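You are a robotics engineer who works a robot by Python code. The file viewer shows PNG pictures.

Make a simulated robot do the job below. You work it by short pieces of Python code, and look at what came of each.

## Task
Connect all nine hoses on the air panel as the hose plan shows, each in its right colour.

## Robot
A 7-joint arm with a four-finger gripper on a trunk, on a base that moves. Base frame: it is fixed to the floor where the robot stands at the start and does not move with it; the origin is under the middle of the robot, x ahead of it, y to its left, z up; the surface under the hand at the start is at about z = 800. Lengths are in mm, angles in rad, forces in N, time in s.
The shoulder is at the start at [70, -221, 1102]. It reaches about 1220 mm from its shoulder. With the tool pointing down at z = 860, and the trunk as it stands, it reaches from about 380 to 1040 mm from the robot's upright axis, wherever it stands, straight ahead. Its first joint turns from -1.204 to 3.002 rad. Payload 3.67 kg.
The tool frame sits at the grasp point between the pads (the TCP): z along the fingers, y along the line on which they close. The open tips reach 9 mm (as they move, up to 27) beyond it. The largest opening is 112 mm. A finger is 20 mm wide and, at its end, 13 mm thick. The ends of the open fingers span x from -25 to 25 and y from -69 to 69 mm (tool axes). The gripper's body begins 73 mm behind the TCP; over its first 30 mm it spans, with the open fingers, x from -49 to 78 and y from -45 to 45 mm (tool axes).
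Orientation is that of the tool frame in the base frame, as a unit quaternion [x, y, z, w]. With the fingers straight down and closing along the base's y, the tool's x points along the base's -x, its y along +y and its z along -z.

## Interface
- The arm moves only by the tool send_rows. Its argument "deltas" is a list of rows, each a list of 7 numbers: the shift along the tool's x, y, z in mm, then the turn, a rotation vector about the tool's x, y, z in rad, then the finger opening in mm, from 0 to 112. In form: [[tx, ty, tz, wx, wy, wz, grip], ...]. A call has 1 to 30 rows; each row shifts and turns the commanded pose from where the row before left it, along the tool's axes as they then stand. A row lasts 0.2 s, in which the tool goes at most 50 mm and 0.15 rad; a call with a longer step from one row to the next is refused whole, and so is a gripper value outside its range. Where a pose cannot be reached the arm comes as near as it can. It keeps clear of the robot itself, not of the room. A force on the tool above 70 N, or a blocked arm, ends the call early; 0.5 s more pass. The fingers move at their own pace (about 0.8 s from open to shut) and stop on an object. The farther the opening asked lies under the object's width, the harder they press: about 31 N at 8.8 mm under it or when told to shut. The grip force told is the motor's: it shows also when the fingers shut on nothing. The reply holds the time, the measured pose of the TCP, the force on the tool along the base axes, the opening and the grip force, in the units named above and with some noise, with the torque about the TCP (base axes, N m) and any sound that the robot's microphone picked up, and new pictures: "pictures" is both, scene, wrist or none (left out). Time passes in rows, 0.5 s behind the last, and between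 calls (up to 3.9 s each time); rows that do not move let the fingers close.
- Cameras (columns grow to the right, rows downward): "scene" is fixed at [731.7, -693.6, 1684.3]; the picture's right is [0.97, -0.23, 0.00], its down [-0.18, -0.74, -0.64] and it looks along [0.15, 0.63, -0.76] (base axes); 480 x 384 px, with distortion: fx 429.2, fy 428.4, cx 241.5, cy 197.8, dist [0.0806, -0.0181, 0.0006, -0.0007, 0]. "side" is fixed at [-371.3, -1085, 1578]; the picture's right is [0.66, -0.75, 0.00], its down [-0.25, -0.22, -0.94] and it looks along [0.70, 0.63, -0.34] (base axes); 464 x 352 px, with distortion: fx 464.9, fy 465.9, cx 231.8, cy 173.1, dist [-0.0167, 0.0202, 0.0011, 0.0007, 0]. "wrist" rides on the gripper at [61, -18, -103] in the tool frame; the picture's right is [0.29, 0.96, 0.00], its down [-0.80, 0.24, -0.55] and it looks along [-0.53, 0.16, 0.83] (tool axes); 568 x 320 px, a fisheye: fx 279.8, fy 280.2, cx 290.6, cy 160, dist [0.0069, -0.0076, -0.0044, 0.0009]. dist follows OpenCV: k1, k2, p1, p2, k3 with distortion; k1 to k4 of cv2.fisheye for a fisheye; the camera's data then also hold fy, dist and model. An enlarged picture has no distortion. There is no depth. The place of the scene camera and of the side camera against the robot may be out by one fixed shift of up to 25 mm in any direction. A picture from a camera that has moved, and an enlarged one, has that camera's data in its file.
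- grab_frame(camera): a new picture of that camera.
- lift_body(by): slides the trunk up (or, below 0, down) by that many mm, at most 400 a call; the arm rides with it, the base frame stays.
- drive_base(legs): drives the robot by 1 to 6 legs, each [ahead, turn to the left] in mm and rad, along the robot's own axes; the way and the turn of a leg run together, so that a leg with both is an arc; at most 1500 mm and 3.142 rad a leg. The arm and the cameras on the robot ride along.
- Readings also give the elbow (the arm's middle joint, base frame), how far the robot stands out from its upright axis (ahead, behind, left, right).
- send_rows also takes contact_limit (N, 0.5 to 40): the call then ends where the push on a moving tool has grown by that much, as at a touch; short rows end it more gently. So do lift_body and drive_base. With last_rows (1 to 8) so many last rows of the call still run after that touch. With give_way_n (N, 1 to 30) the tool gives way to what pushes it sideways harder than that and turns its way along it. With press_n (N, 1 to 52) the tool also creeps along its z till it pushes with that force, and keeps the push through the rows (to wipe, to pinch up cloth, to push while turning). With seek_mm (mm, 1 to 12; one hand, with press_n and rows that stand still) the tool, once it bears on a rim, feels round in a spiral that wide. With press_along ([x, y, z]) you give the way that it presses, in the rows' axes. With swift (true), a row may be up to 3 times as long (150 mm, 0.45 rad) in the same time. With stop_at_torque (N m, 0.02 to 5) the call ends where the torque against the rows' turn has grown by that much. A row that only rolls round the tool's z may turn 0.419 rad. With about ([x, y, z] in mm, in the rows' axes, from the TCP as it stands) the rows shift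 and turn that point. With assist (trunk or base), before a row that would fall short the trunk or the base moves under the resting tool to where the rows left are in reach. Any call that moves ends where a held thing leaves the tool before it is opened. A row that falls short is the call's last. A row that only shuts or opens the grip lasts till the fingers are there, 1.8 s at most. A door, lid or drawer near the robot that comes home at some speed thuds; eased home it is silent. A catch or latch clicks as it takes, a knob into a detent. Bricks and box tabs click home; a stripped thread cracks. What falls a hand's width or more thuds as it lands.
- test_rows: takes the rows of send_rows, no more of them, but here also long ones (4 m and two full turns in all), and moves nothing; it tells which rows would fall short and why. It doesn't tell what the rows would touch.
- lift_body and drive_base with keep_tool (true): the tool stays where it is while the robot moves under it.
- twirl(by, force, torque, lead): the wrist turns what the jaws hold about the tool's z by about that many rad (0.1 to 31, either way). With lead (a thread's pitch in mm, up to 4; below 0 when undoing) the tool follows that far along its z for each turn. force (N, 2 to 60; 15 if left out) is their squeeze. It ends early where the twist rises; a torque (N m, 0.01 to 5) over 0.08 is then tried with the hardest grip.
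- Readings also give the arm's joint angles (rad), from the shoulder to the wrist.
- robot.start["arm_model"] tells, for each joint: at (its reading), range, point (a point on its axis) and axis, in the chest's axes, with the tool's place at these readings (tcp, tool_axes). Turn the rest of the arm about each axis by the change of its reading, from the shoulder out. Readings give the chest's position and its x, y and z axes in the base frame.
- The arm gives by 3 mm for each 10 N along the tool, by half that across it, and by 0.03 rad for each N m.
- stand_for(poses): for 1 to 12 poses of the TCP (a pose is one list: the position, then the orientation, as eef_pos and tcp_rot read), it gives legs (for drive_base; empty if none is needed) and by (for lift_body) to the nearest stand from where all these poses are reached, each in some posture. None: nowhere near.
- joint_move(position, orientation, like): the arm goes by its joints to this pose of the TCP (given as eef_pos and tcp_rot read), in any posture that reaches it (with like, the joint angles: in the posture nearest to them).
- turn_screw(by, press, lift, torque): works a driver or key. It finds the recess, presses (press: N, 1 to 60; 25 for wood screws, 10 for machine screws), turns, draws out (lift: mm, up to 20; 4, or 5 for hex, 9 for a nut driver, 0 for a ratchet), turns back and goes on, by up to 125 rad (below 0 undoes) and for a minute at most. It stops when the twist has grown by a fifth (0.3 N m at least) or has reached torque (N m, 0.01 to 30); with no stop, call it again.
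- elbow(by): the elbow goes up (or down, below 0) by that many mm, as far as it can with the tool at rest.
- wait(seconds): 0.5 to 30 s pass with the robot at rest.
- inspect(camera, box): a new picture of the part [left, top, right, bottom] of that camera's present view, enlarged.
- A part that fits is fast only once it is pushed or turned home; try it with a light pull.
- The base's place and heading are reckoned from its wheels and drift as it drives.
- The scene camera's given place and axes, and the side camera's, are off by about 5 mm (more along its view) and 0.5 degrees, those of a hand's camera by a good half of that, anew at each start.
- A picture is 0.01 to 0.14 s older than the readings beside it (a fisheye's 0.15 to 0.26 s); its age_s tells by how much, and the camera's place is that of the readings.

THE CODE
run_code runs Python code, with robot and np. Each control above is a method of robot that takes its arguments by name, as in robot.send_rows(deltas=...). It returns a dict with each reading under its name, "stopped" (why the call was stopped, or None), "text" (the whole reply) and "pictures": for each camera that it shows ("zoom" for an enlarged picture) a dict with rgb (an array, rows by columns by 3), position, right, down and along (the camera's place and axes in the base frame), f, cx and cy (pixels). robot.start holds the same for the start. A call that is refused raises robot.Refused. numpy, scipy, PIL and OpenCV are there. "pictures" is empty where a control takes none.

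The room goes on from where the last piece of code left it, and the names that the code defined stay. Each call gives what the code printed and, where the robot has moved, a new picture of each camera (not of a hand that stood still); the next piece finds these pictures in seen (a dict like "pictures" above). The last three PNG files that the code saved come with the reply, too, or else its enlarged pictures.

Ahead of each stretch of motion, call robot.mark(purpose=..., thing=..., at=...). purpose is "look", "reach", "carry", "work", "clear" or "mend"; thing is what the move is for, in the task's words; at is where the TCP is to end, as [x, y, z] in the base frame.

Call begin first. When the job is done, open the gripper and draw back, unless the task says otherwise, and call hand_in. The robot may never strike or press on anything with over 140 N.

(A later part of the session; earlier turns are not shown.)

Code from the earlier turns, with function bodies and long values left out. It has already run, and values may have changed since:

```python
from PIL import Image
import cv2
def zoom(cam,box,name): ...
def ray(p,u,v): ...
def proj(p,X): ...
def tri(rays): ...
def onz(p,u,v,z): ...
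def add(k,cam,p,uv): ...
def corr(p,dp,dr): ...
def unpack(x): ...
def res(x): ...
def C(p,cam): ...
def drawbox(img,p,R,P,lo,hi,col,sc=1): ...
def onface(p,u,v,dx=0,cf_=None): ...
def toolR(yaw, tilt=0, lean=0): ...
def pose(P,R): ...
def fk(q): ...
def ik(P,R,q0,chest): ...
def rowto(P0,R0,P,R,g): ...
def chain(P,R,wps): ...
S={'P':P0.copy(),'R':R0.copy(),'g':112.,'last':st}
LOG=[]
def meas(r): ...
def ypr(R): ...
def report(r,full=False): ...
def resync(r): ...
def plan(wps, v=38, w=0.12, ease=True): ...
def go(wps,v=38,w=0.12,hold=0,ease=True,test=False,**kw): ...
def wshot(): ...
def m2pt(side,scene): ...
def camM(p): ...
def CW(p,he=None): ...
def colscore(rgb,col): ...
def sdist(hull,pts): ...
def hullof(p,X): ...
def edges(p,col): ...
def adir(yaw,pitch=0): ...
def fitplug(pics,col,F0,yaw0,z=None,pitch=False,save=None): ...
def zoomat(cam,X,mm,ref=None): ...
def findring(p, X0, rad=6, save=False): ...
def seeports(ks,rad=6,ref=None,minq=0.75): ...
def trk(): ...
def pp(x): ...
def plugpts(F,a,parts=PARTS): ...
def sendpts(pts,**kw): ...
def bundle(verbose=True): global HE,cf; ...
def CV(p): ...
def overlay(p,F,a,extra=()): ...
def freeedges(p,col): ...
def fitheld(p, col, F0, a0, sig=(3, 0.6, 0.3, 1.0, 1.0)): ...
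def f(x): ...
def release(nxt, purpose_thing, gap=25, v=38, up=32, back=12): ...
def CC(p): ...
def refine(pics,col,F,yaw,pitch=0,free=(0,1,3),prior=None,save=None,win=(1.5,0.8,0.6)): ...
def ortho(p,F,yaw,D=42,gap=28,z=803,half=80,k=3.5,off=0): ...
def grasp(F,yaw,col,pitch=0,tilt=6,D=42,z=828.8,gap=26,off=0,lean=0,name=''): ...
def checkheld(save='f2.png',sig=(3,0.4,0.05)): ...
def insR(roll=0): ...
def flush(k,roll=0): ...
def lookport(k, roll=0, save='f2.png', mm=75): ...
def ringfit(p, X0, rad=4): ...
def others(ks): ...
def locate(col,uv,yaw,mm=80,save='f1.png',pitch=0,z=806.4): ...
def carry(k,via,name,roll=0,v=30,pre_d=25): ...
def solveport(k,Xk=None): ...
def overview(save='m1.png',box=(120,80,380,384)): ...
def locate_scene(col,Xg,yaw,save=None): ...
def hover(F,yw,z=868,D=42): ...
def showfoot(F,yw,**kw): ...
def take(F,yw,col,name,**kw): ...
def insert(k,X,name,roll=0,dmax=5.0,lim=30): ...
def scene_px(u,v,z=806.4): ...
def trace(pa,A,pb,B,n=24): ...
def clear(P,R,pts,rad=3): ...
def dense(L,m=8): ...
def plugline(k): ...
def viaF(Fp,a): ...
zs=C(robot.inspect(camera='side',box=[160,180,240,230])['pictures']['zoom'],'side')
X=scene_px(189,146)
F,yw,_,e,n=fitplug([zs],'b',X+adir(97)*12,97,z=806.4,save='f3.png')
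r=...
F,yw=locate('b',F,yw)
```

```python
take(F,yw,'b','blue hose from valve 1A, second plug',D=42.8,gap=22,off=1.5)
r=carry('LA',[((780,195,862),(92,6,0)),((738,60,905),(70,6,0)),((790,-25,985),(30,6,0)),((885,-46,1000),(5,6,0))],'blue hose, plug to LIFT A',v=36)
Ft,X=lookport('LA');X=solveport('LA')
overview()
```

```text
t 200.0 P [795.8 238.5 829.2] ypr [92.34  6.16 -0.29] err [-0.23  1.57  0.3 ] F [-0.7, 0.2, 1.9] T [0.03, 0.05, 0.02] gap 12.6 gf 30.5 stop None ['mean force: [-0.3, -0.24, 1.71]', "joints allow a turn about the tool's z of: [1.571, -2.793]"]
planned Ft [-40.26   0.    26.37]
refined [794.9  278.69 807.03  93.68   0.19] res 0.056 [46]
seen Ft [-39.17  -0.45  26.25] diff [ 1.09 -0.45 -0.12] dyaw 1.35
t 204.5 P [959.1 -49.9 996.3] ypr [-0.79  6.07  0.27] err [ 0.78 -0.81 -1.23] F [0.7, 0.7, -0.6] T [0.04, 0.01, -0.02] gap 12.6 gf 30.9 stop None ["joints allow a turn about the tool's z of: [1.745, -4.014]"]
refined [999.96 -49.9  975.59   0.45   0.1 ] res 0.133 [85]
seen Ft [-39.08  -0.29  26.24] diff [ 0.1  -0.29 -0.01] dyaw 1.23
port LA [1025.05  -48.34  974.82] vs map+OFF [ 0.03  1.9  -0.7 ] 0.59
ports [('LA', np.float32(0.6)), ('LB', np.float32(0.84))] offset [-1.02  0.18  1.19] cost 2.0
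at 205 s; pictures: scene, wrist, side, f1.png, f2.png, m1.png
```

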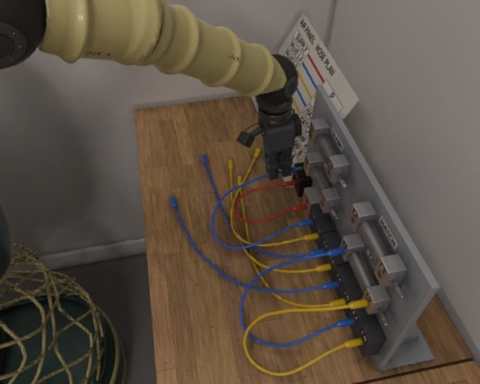

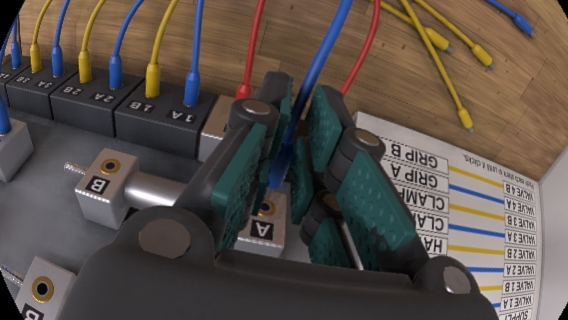

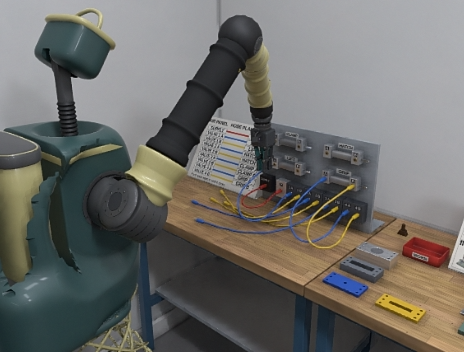

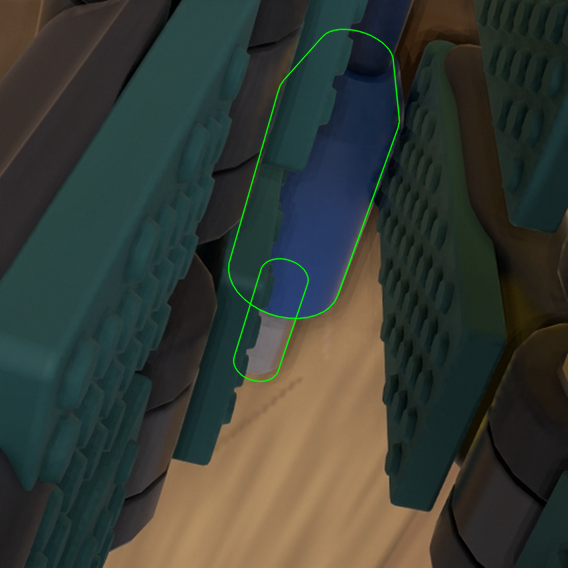

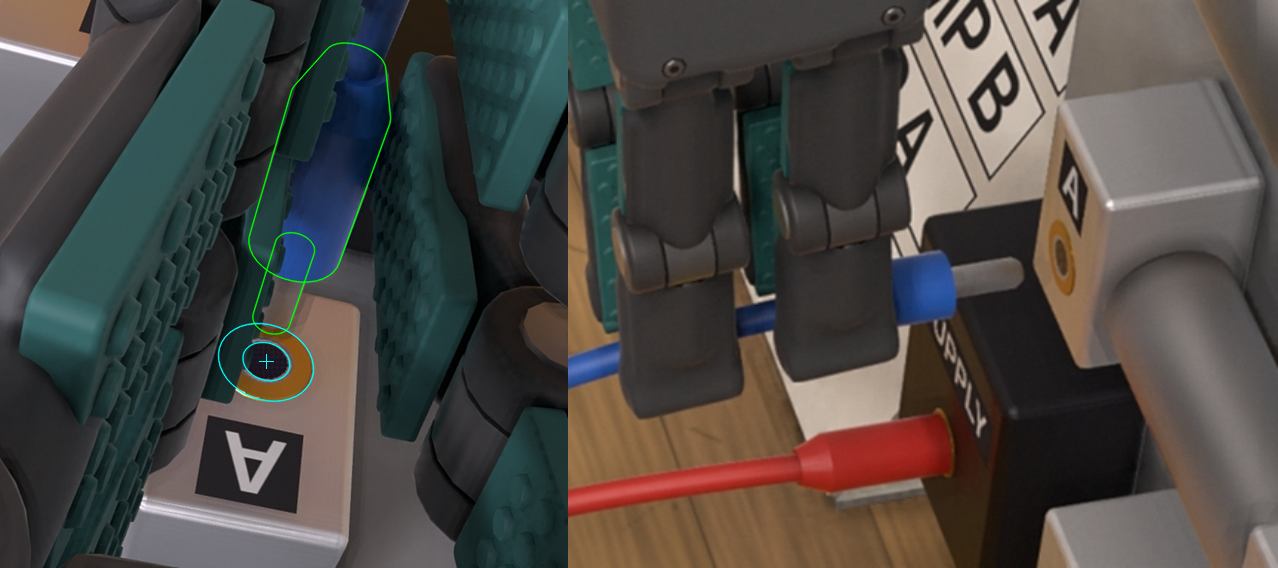

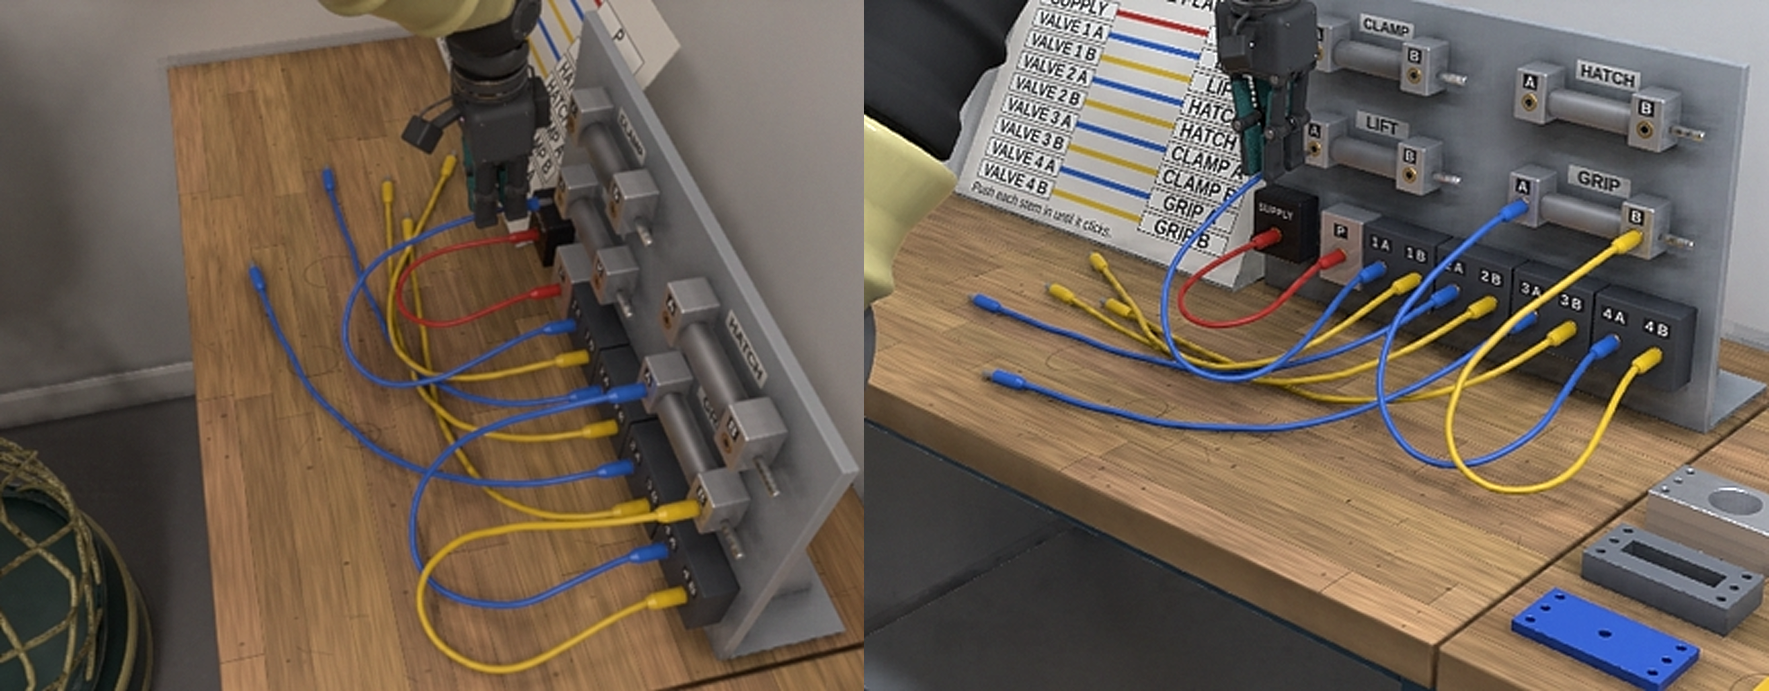

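```python
r=insert('LA',X+[0.2,-0.3,-0.2],'blue hose, push stem into LIFT A',dmax=5)
overview()
zs=C(robot.inspect(camera='scene',box=[195,130,295,215])['pictures']['zoom'],'scene');Image.fromarray(cv2.resize(np.clip(zs['rgb']*1.5,0,255).astype(np.uint8),None,fx=1.6,fy=1.6,interpolation=cv2.INTER_CUBIC)).save('m2.png')
```

```text
t 208.7 P [983.1 -48.4 996.9] ypr [-1.38  6.31 -0.04] err [ 4.01 -0.42 -0.72] F [9.3, -0.9, -1.0] T [-0.01, -0.15, -0.05] gap 12.6 gf 30.7 stop None ['mean force: [8.91, -0.7, -1.4]', "joints allow a turn about the tool's z of: [1.92, -4.014]", 'heard: snap']
at 209 s; pictures: scene, wrist, side, f2.png, m1.png, m2.png
```

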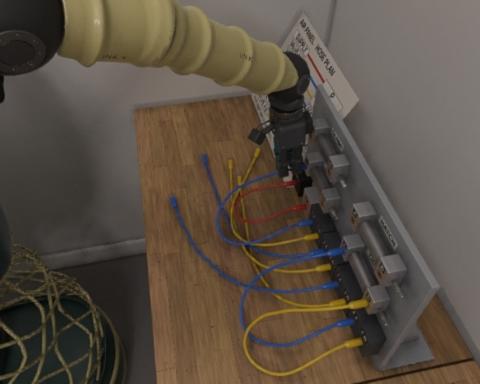

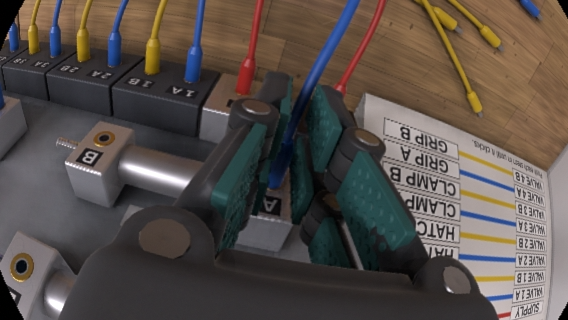

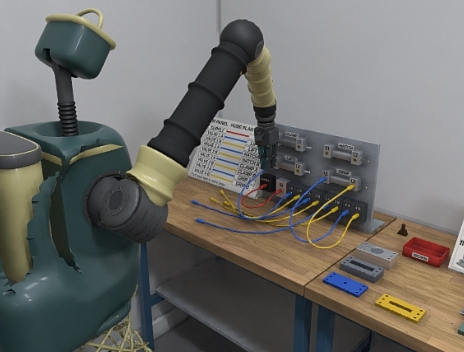

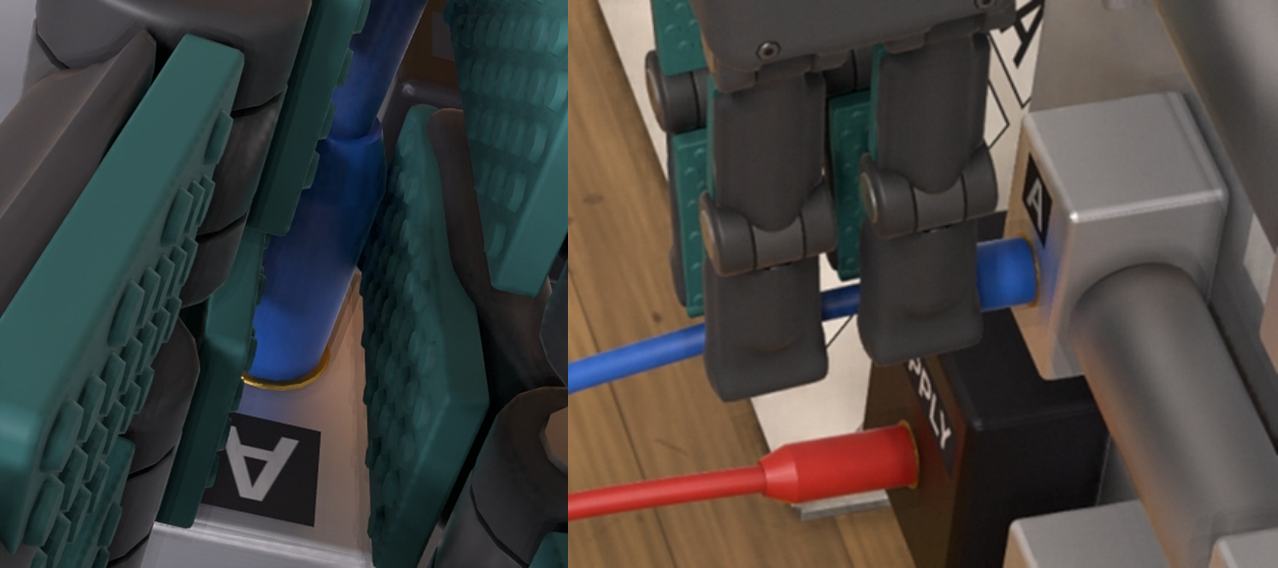

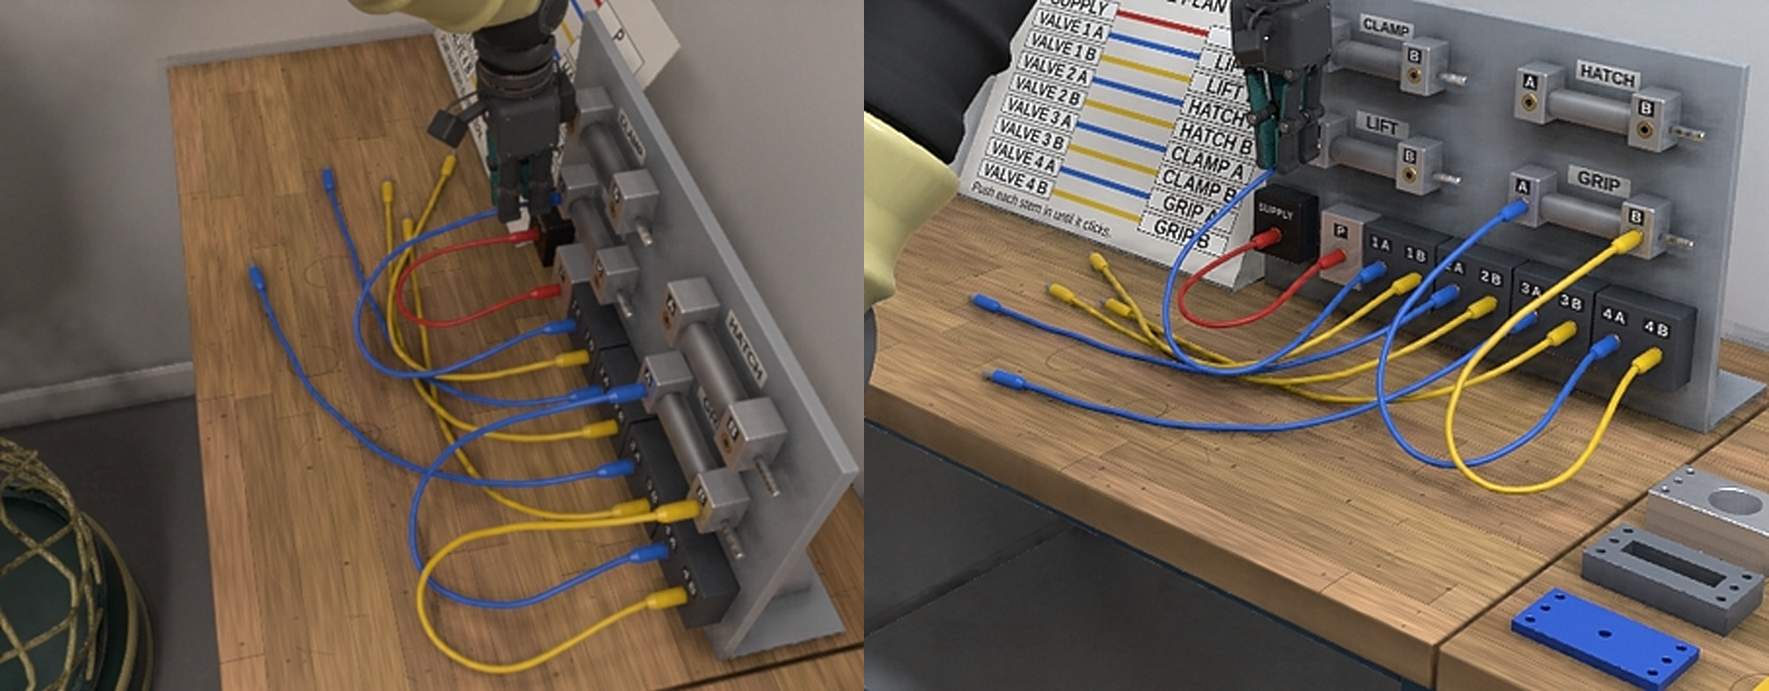

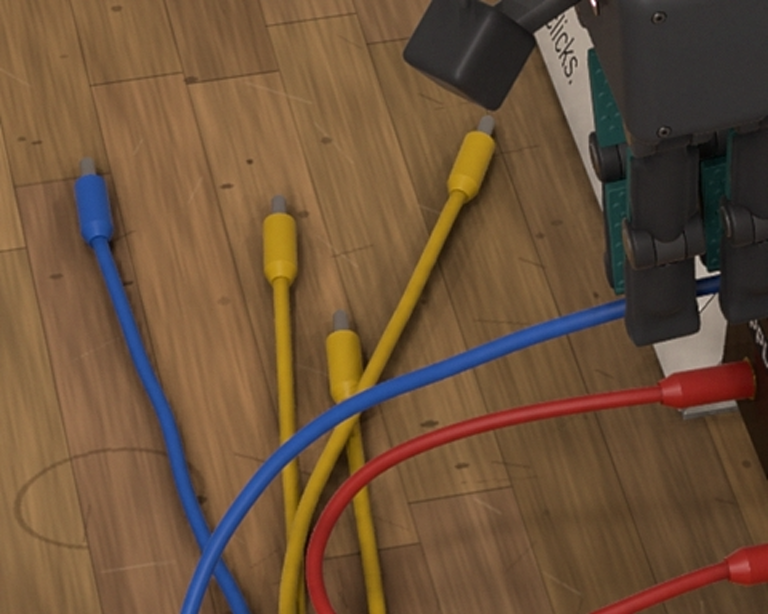

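```python
X=onz(zs,472/1.6,163/1.6,806.4);X2=onz(zs,455/1.6,205/1.6,806.4);yw=np.degrees(np.arctan2(*(X-X2)[[1,0]]));print(X,yw)
F,yw,_,e,n=fitplug([zs],'y',X+adir(yw)*12,yw,z=806.4);print(F,yw,e,n);F=F+[2,0,0]
r=release([((950,70,1015),(25,6,0),24),(hover(F,yw,925)+[0,-6,0],(yw-4,6,0),24),(hover(F,yw,872),(yw,6,0),24)],'blue hose at LIFT A, on to the free plug of hose 1B',v=38,gap=24)
F,yw=locate('y',F,yw);showfoot(F,yw,gap=24)
```

```text
[978.38 191.89 806.4 ] 59.87274551733267
[983.73 201.91 806.4 ] 61.0601174247354 0.24326638557479985 111
t 212.4 P [966.2 165.6 872.5] ypr [61.03  6.16 -0.17] err [0.79 0.44 0.5 ] F [-0.3, -0.2, 0.0] T [-0.01, 0.02, -0.02] gap 24.0 gf 0.2 stop None ["joints allow a turn about the tool's z of: [2.094, -3.142]"]
refined [986.22 200.99 807.4   60.79   0.  ] res 0.197 [172]
at 212 s; pictures: scene, wrist, side, f1.png, m1.png
```

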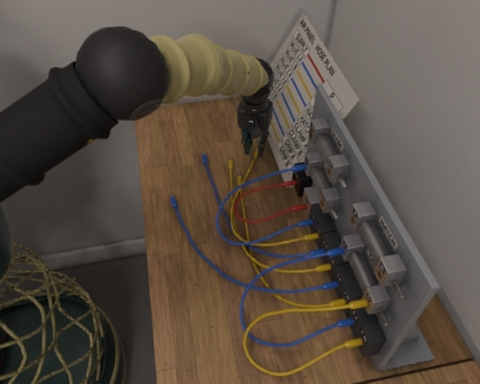

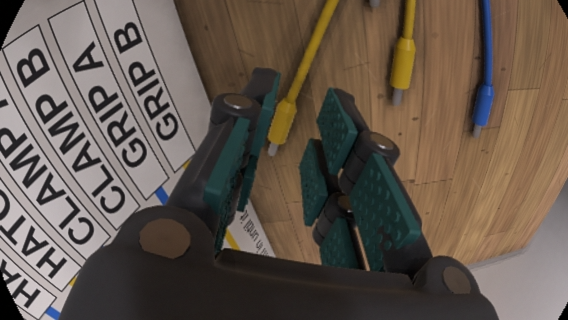

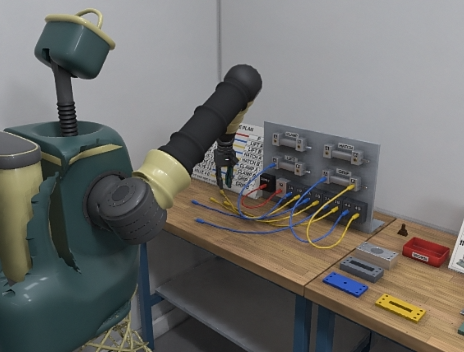

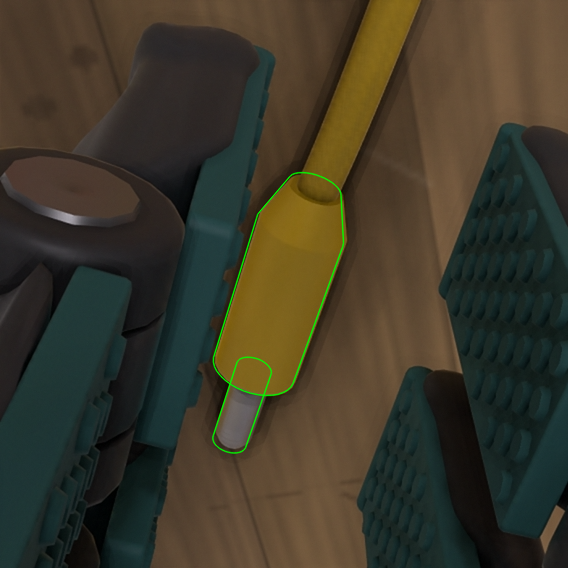

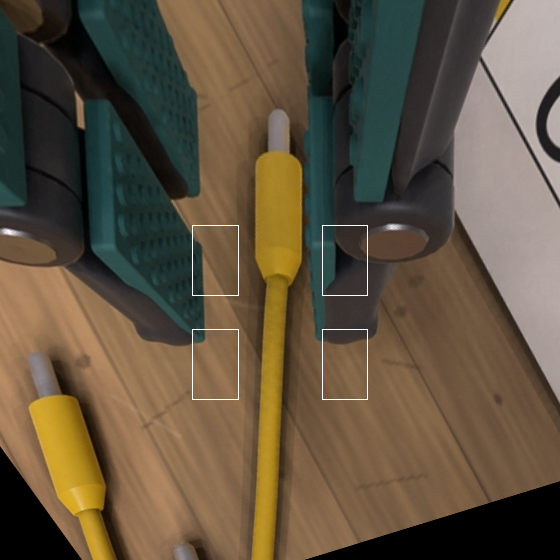

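```python
zd=C(zoomat('side',F-adir(yw)*14,60),'side')
F_,yw_,_,e,n=fitplug([zd],'y',F,yw,z=806.4);F_,yw_,_=refine([zd],'y',F_,yw_,0,free=(0,1,3),save='f3.png');print(F_,yw_)
q=CC(zoomat('wrist',F-adir(yw)*14,70,wshot()))
for pt in(0,-2,-4,-6): refine([q],'y',F,yw,pt,free=(0,1,3))
refine([q],'y',F,yw,0,free=(0,1,2,3,4),save='f1.png');
```

```text
refined [982.93 202.37 806.4   60.39   0.  ] res 0.141 [163]
[982.93 202.37 806.4 ] 60.38938528151896
refined [986.21 200.94 807.4   60.67   0.  ] res 0.128 [174]
refined [986.1  200.7  807.4   60.76  -2.  ] res 0.243 [174]
refined [986.02 200.51 807.4   60.71  -4.  ] res 0.303 [172]
refined [985.98 200.33 807.4   60.44  -6.  ] res 0.212 [175]
refined [984.44 196.83 813.21  61.15  -4.52] res 0.045 [175]
at 212 s; pictures: f3.png, f1.png
```

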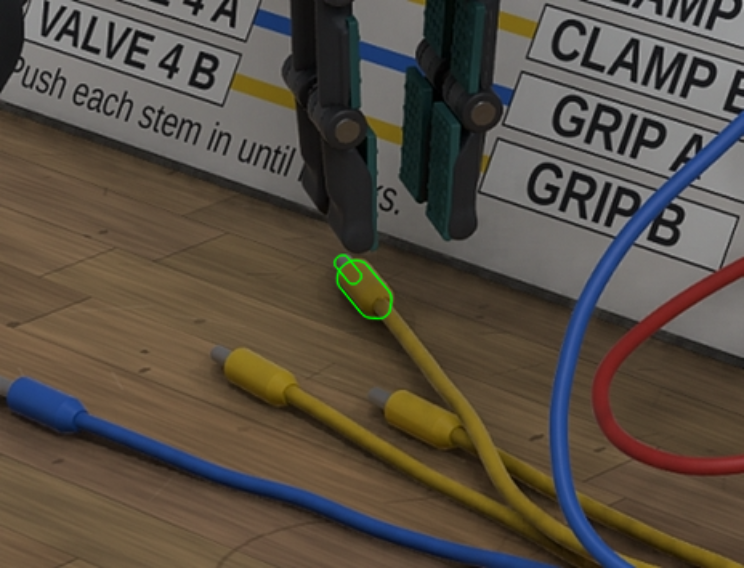

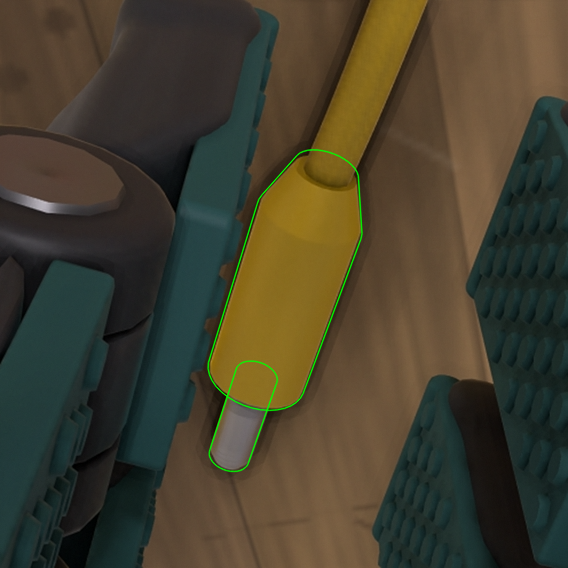

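```python
take(F,yw,'y','yellow hose from valve 1B, second plug',D=42.8,gap=24)
r=carry('LB',[((952,162,850),(64,6,0)),((860,160,856),(85,6,0)),((740,80,860),(98,6,0)),((675,-70,866),(80,6,0)),((690,-185,905),(40,6,0)),((775,-195,990),(12,6,0)),((885,-165,1003),(2,6,0))],'yellow hose, plug to LIFT B',v=40)
Ft,X=lookport('LB');X=solveport('LB')
overview()
```

```text
t 214.9 P [965.6 163.8 830.1] ypr [60.52  6.26 -0.2 ] err [0.27 0.17 1.2 ] F [1.0, -0.4, 1.8] T [0.06, -0.03, -0.02] gap 12.7 gf 30.9 stop None ['mean force: [0.85, 0.03, 2.14]', "joints allow a turn about the tool's z of: [2.269, -3.142]"]
planned Ft [-40.25   0.    26.49]
refined [987.08 201.96 806.97  61.56   0.28] res 0.088 [56]
seen Ft [-41.4   -0.    26.62] diff [-1.15 -0.    0.13] dyaw 1.06
t 221.1 P [ 955.3 -157.   998.1] ypr [-0.82  5.85 -0.3 ] err [1.09 1.24 0.49] F [-0.5, -0.1, -0.8] T [0.02, 0.0, 0.0] gap 12.7 gf 30.7 stop None ["joints allow a turn about the tool's z of: [2.269, -3.84]"]
refined [ 998.07 -159.69  975.4    -0.87   -0.09] res 0.055 [20]
seen Ft [-41.36  -0.68  26.62] diff [ 0.04 -0.68 -0.  ] dyaw -0.02
port LB [1023.15 -159.83  974.86] vs map+OFF [-0.01 -0.4  -0.6 ] 0.56
ports [('LB', np.float32(0.57))] offset [-0.17 -2.02  0.54] cost 0.2
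at 221 s; pictures: scene, wrist, side, f1.png, f2.png, m1.png
```

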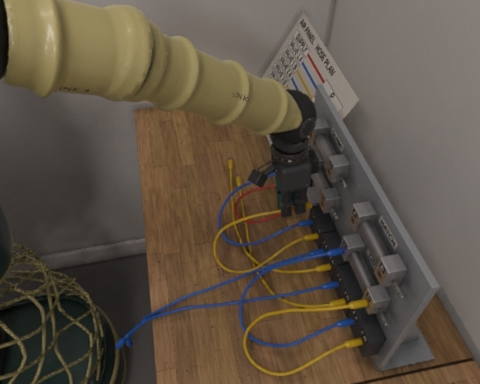

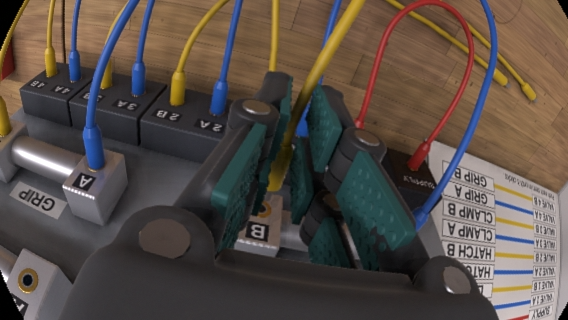

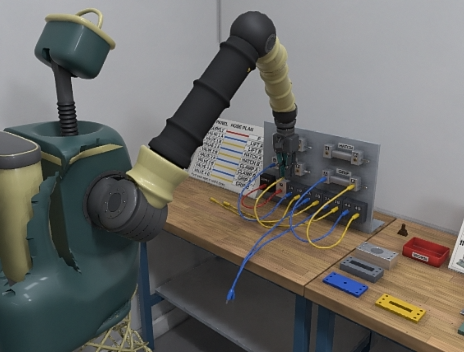

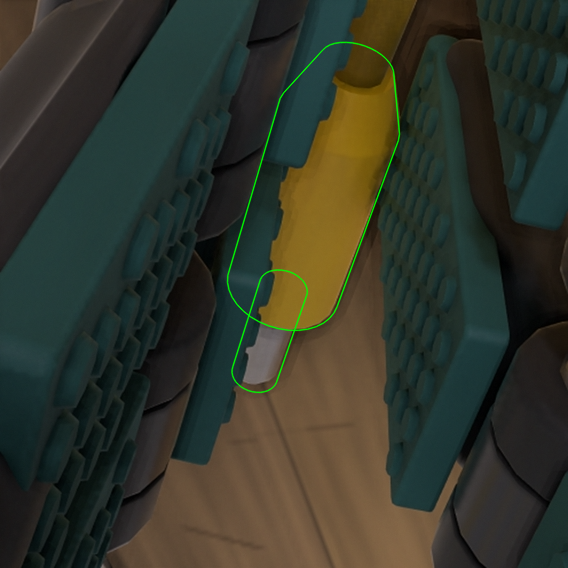

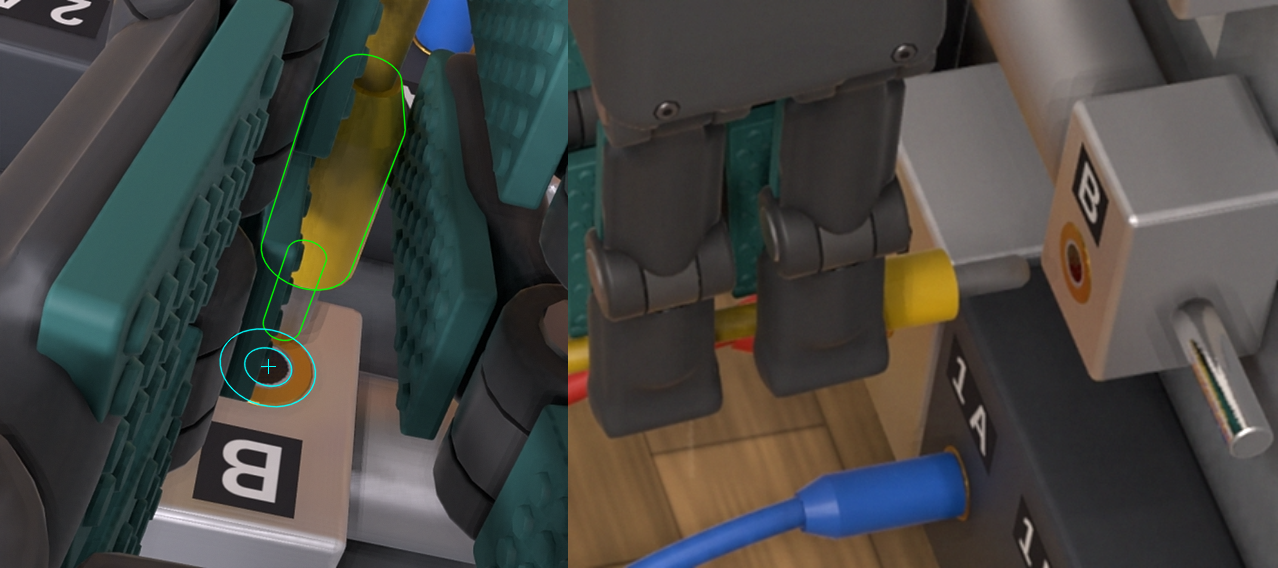

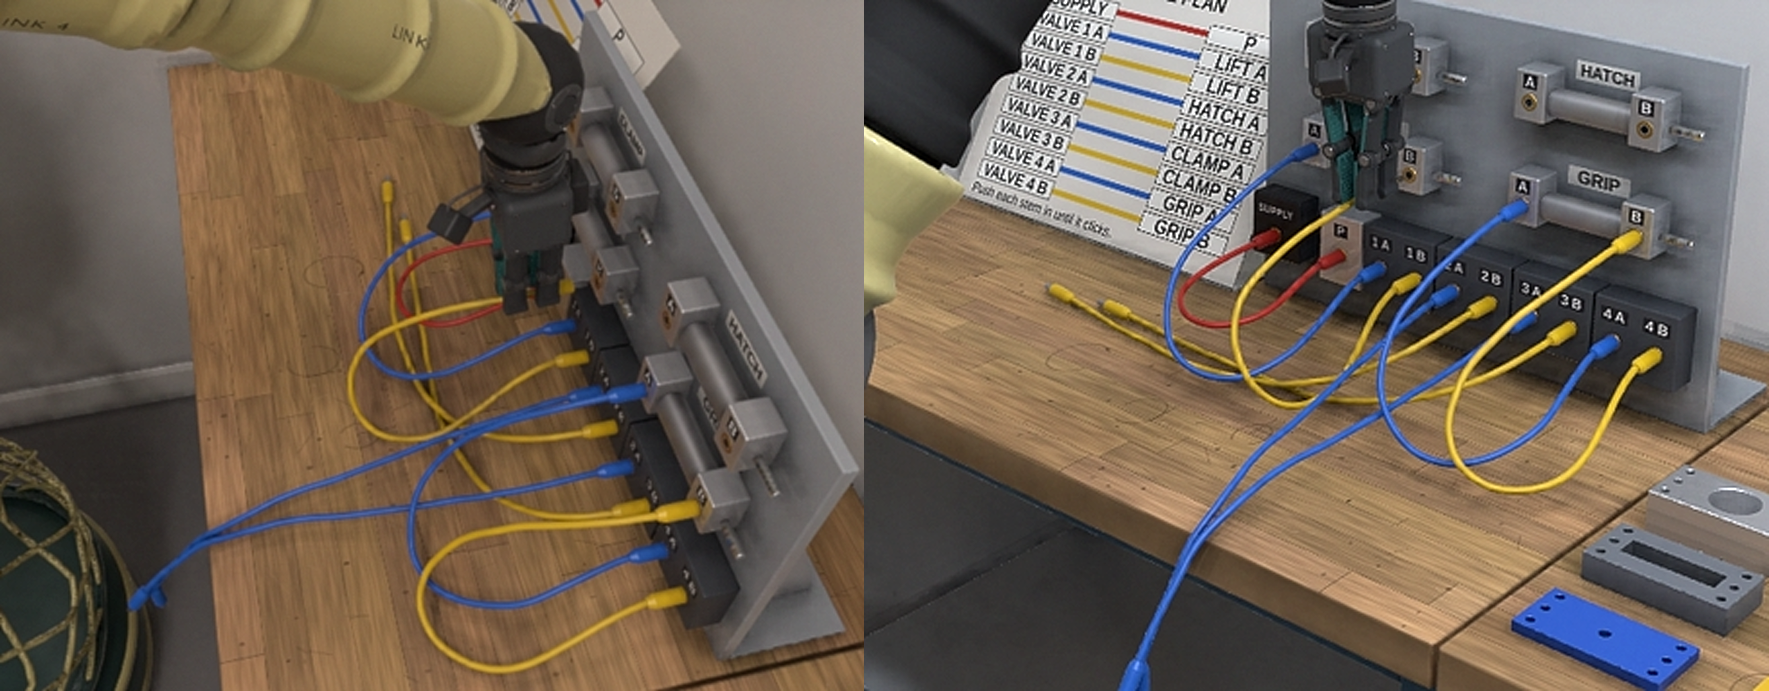

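```python
r=insert('LB',X+[0,0,0],'yellow hose, push stem into LIFT B',dmax=4.8)
print(LOG[-2][-300:])
ha=zoom('scene',[95,295,175,359],'ha');hb=zoom('side',[205,250,275,310],'hb')
Image.fromarray(np.clip(np.hstack([cv2.resize(ha['rgb'],None,fx=1.5,fy=1.5,interpolation=cv2.INTER_CUBIC)[:530],cv2.resize(hb['rgb'],None,fx=1.5,fy=1.5,interpolation=cv2.INTER_CUBIC)[:530]])*1.6,0,255).astype(np.uint8)).save('m1.png')
hc=zoom('scene',[100,235,350,384],'hc');hd=zoom('side',[205,185,345,310],'hd')
Image.fromarray(np.clip(np.hstack([cv2.resize(hc['rgb'],None,fx=2,fy=2,interpolation=cv2.INTER_CUBIC)[:700],cv2.resize(hd['rgb'],None,fx=2,fy=2,interpolation=cv2.INTER_CUBIC)[:700]])*1.5,0,255).astype(np.uint8)).save('m2.png')
Image.open('f2.png').save('f3.png')
```

```text
t 224.7 P [ 978.  -158.   995.7] ypr [-1.26  6.42  0.07] err [ 2.37  1.03 -1.55] F [7.0, -0.3, -1.3] T [-0.04, -0.09, -0.04] gap 12.7 gf 31.1 stop None ['mean force: [6.43, -0.69, 0.11]', "joints allow a turn about the tool's z of: [2.443, -3.84]", 'heard: snap']
ow a turn about the tool's z of: [2.269, -3.84]
trunk travel left (down, up): [-550.0, 290.0]
robot x, y, heading: [158.6, -0.5, -0.001]
stands out: [840.0, 280.0, 300.0, 387.0]
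chest position: [159.3, -0.1, 1101.9]
chest axes: [[1.0, 0.0011, -0.0001], [-0.0011, 1.0, 0.0001], [0.0001, -0.0001, 1.0]]
at 225 s; pictures: scene, wrist, side, hd.png, m2.png, f3.png
```

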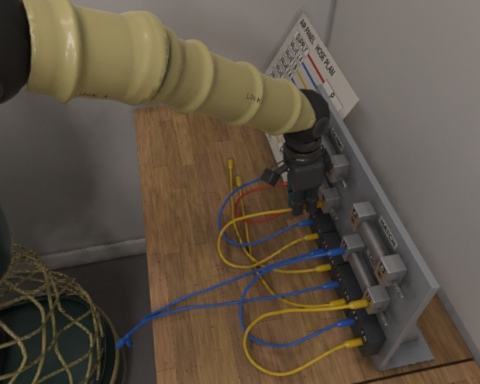

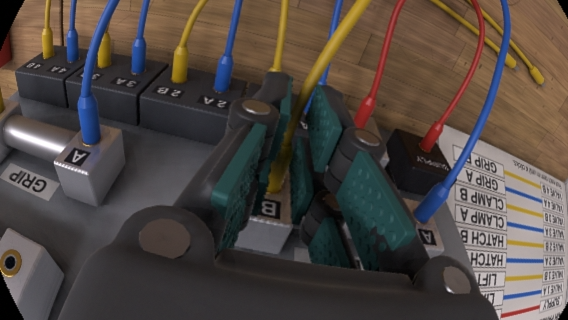

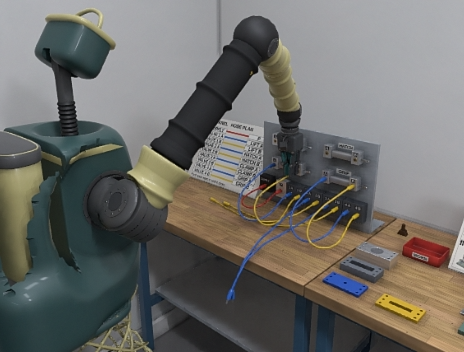

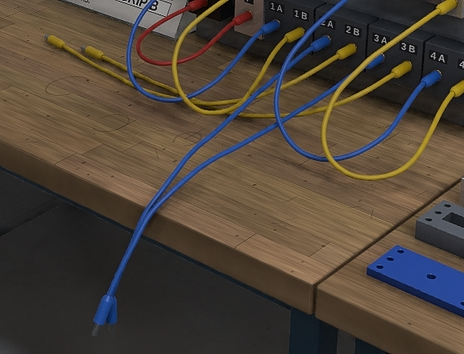

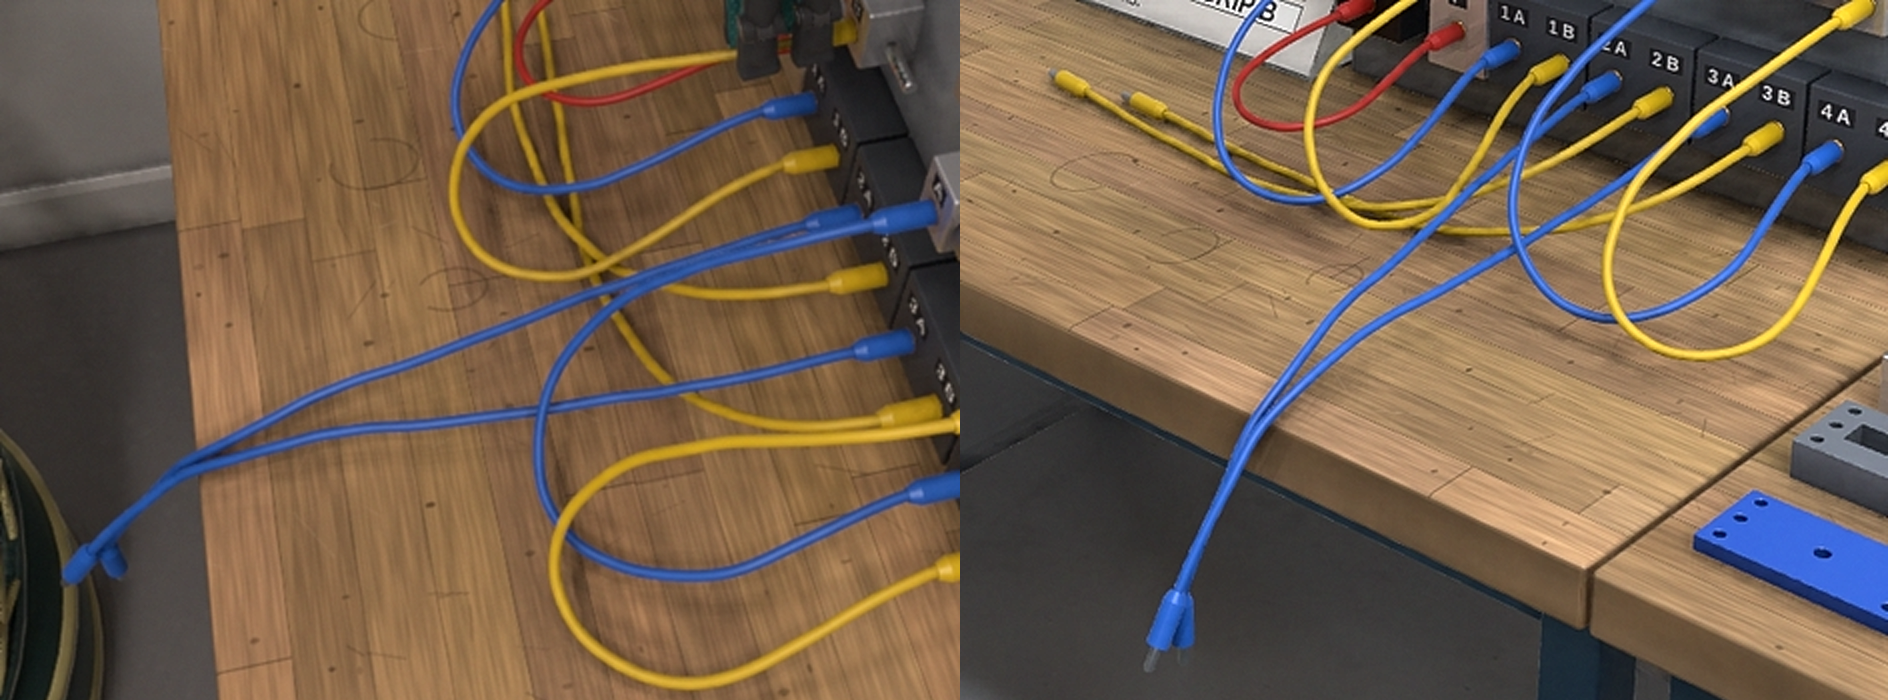

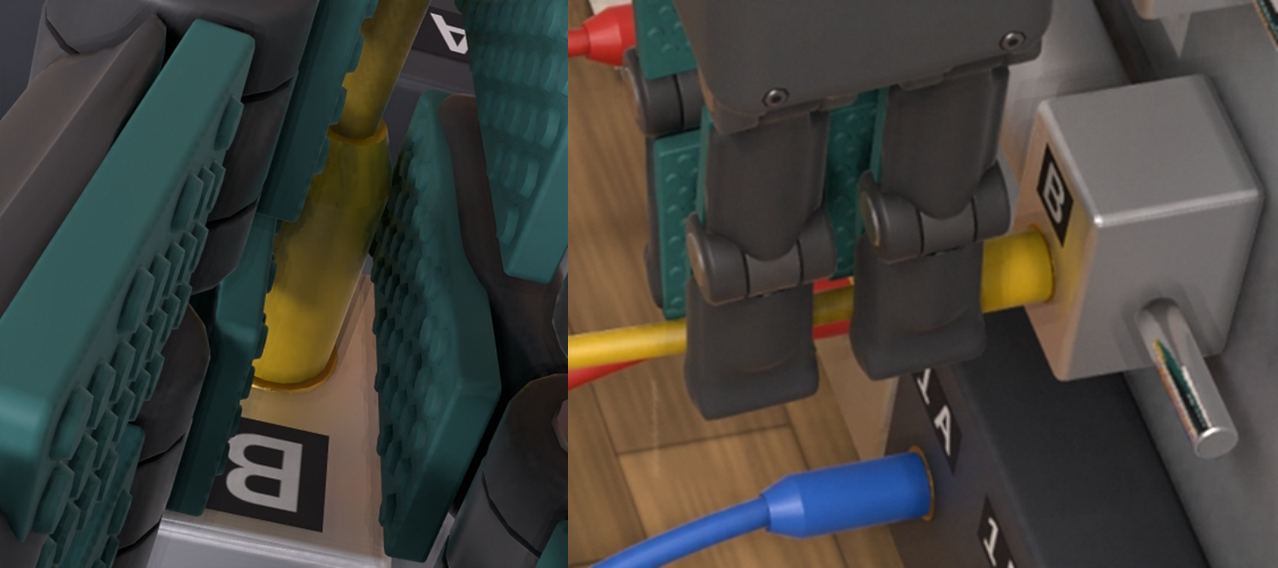

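```python
hb=zoom('side',[215,262,273,310],'hb');ha=zoom('scene',[105,300,175,356],'ha')
Image.fromarray(np.clip(cv2.resize(ha['rgb'],None,fx=2,fy=2,interpolation=cv2.INTER_CUBIC)*1.9,0,255).astype(np.uint8)).save('m1.png')
Image.fromarray(np.clip(cv2.resize(hb['rgb'],None,fx=2,fy=2,interpolation=cv2.INTER_CUBIC)*1.9,0,255).astype(np.uint8)).save('m2.png')
```

```text
at 225 s; pictures: ha.png, m1.png, m2.png
```

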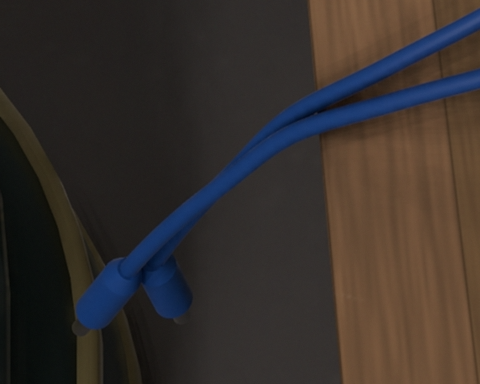

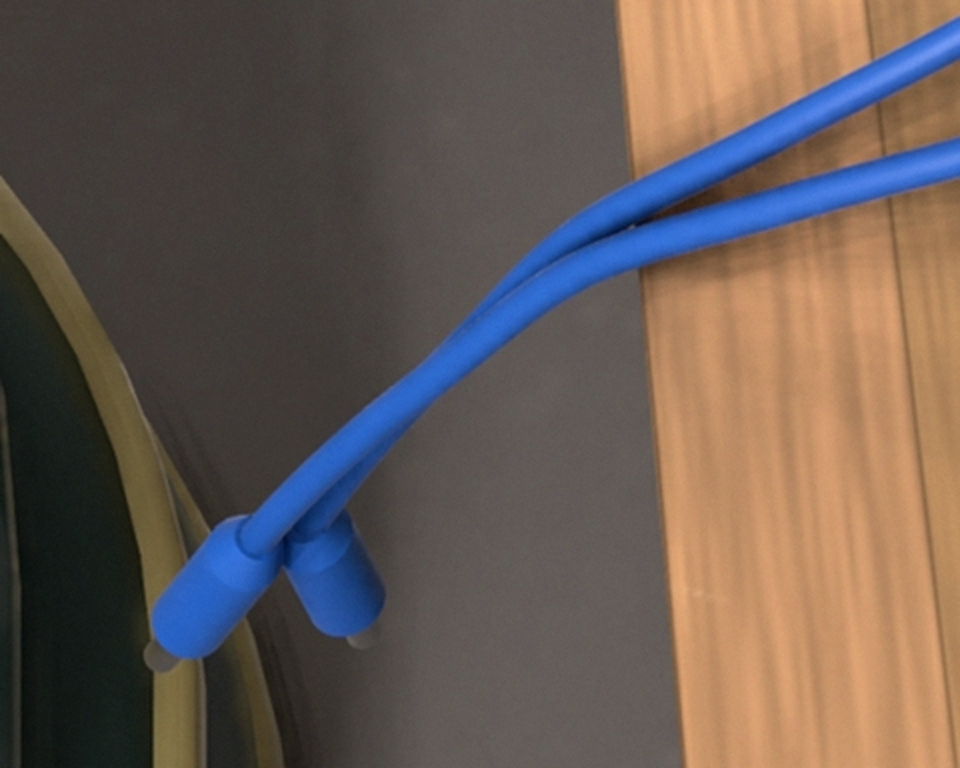

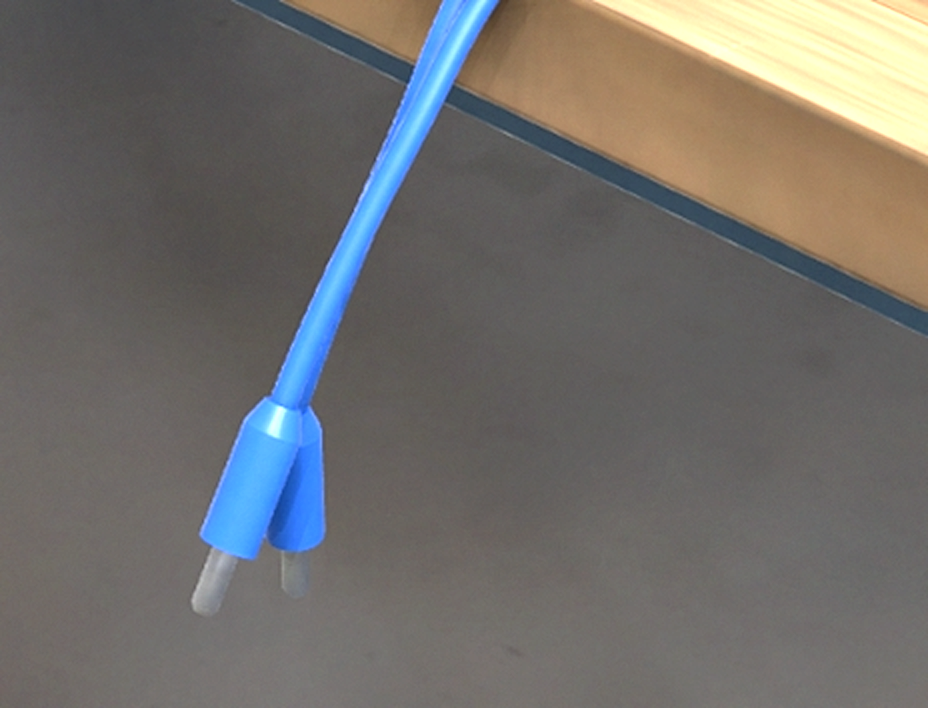

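```python
Ha,Hb=C(ha,'scene'),C(hb,'side')
def t2(a,b): return tri([ray(Ha,(a[0]+.5)/2-.5,(a[1]+.5)/2-.5),ray(Hb,(b[0]+.5)/2-.5,(b[1]+.5)/2-.5)])
for nm,a,b in[('3A tail',(258,535),(289,402)),('3A tip',(159,657),(205,606)),('2A tail',(312,522),(300,402)),('2A tip',(364,636),(296,590))]: print(nm,*t2(a,b))
Hc,Hd=C(hc,'scene'),C(hd,'side')
def h2(P,off=0): return [((u-off+.5)/2-.5,(v+.5)/2-.5) for u,v in P]
L3A=trace(Hc,h2([(855,350),(700,385),(540,412),(380,426),(280,447),(200,467),(140,500),(90,548)]),Hd,h2([(1692,135),(1600,195),(1510,255),(1400,308),(1330,352),(1265,418),(1220,505),(1180,592)],960),n=16)
L2A=trace(Hc,h2([(808,222),(700,255),(570,305),(430,356),(310,394),(200,455),(140,505),(103,546)]),Hd,h2([(1585,98),(1510,155),(1430,225),(1360,290),(1305,360),(1255,420),(1218,505),(1184,592)],960),n=16)
print(L3A);print(L2A)
```

```text
3A tail [ 559.52 -241.07  724.51] [0.11 0.11]
3A tip [ 534.85 -239.94  685.49] [0.74 0.74]
2A tail [ 567.15 -237.88  718.98] [0.53 0.53]
2A tip [ 566.33 -237.89  671.72] [0.95 0.95]
[[ 992.5  -289.21  867.57    0.09]
 [ 962.67 -289.58  868.01    0.07]
 [ 933.55 -289.23  866.42    0.07]
 [ 905.01 -287.97  863.09    0.01]
 [ 877.03 -284.55  856.92    0.11]
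 [ 848.98 -280.92  851.55    0.16]
 [ 820.93 -274.69  844.85    0.03]
 [ 792.53 -268.94  841.57    0.12]
 [ 763.93 -263.39  839.58    0.05]
 [ 734.99 -258.08  836.63    0.78]
 [ 705.58 -252.76  830.39    2.42]
 [ 676.37 -249.58  824.18    2.68]
 [ 637.86 -194.94  709.38    0.  ]
 [ 615.42 -234.29  776.68    0.02]
 [ 590.47 -249.85  783.36    0.01]
 [ 561.65 -248.93  743.79    0.  ]]
[[ 994.71 -205.56  867.35    0.15]
 [ 964.28 -206.67  865.17    0.12]
 [ 933.75 -210.2   864.35    0.03]
 [ 903.61 -214.58  863.43    0.11]
 [ 873.68 -220.58  864.03    0.03]
 [ 844.3  -226.74  864.69    0.07]
 [ 815.84 -228.76  859.75    0.47]
 [ 787.61 -226.69  849.78    1.54]
 [ 759.2  -224.66  840.43    1.76]
 [ 730.95 -223.49  830.92    0.45]
 [ 701.39 -206.15  790.47    0.05]
 [ 669.54 -187.19  740.44    0.03]
 [ 643.39 -212.25  767.39    0.03]
 [ 617.67 -226.64  769.11    0.02]
 [ 592.73 -238.15  759.87    0.  ]
 [ 565.14 -239.12  721.47    0.01]]
at 225 s; pictures: none, as the robot has not moved
```

```python
def tst(wps,dz=0,dx=0):
    o=np.array([dx,0,dz]);t=robot.test_rows(deltas=chain(S['P'],S['R'],[(np.array(P,float)-o,toolR(*a),24) for P,a in wps]))['text'];return t[:330].replace('\n',' | ')
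for dz in(0,120,200):
    for tl in(0,-20,-40):
        print(dz,tl,tst([((900,-170,1040),(30,6,0)),((720,-220,960),(110,0,0)),((570,-240,830),(178,tl/2,0)),((566,-240,730),(178,tl,0))],dz))
for dz in(0,120,200):
    for tl in(35,58):
        print('ins',dz,tl,tst([((800,-200,1090),(0,tl,0)),((985,-50,1085),(0,tl,0)),((985,-280,1085),(0,tl,0))],dz))
print(S['last']['joint angles'])
```

```text
0 0 would fall short: row 3, 4 (row 3: joint 4 at its end (1 is at the shoulder); short by 54.0 mm and 0.314 rad; the last pose is in reach with the trunk moved by 50.0 mm; with assist the robot looks for a place from which the rows are in reach)
0 -20 would fall short: row 3, 4 (row 3: joint 4 at its end (1 is at the shoulder); short by 84.0 mm and 0.506 rad; the last pose is in reach with the trunk moved by 150.0 mm; with assist the robot looks for a place from which the rows are in reach)
0 -40 would fall short: row 3, 4 (row 3: joint 4 at its end (1 is at the shoulder); short by 104.0 mm and 0.628 rad; the last pose is in reach with the trunk moved by 150.0 mm; with assist the robot looks for a place from which the rows are in reach)
120 0 every row is in reach
120 -20 would fall short: row 3, 4 (row 3: joint 4 at its end (1 is at the shoulder); short by 58.0 mm and 0.349 rad; another posture of the arm reaches the last pose; with assist the robot looks for a place from which the rows are in reach)
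120 -40 would fall short: row 3, 4 (row 3: joint 4 at its end (1 is at the shoulder); short by 88.0 mm and 0.541 rad; the last pose is in reach with the trunk moved by 50.0 mm; with assist the robot looks for a place from which the rows are in reach)
200 0 every row is in reach
200 -20 every row is in reach
200 -40 would fall short: row 3, 4 (row 3: joint 4 at its end (1 is at the shoulder); short by 23.0 mm and 0.14 rad; another posture of the arm reaches the last pose; with assist the robot looks for a place from which the rows are in reach)
ins 0 35 every row is in reach
ins 0 58 every row is in reach
ins 120 35 every row is in reach
ins 120 58 every row is in reach
ins 200 35 every row is in reach
ins 200 58 every row is in reach
[2.466, 0.185, 0.318, 1.642, -0.49, -0.822, 0.473]
at 225 s; pictures: scene, wrist, side
```

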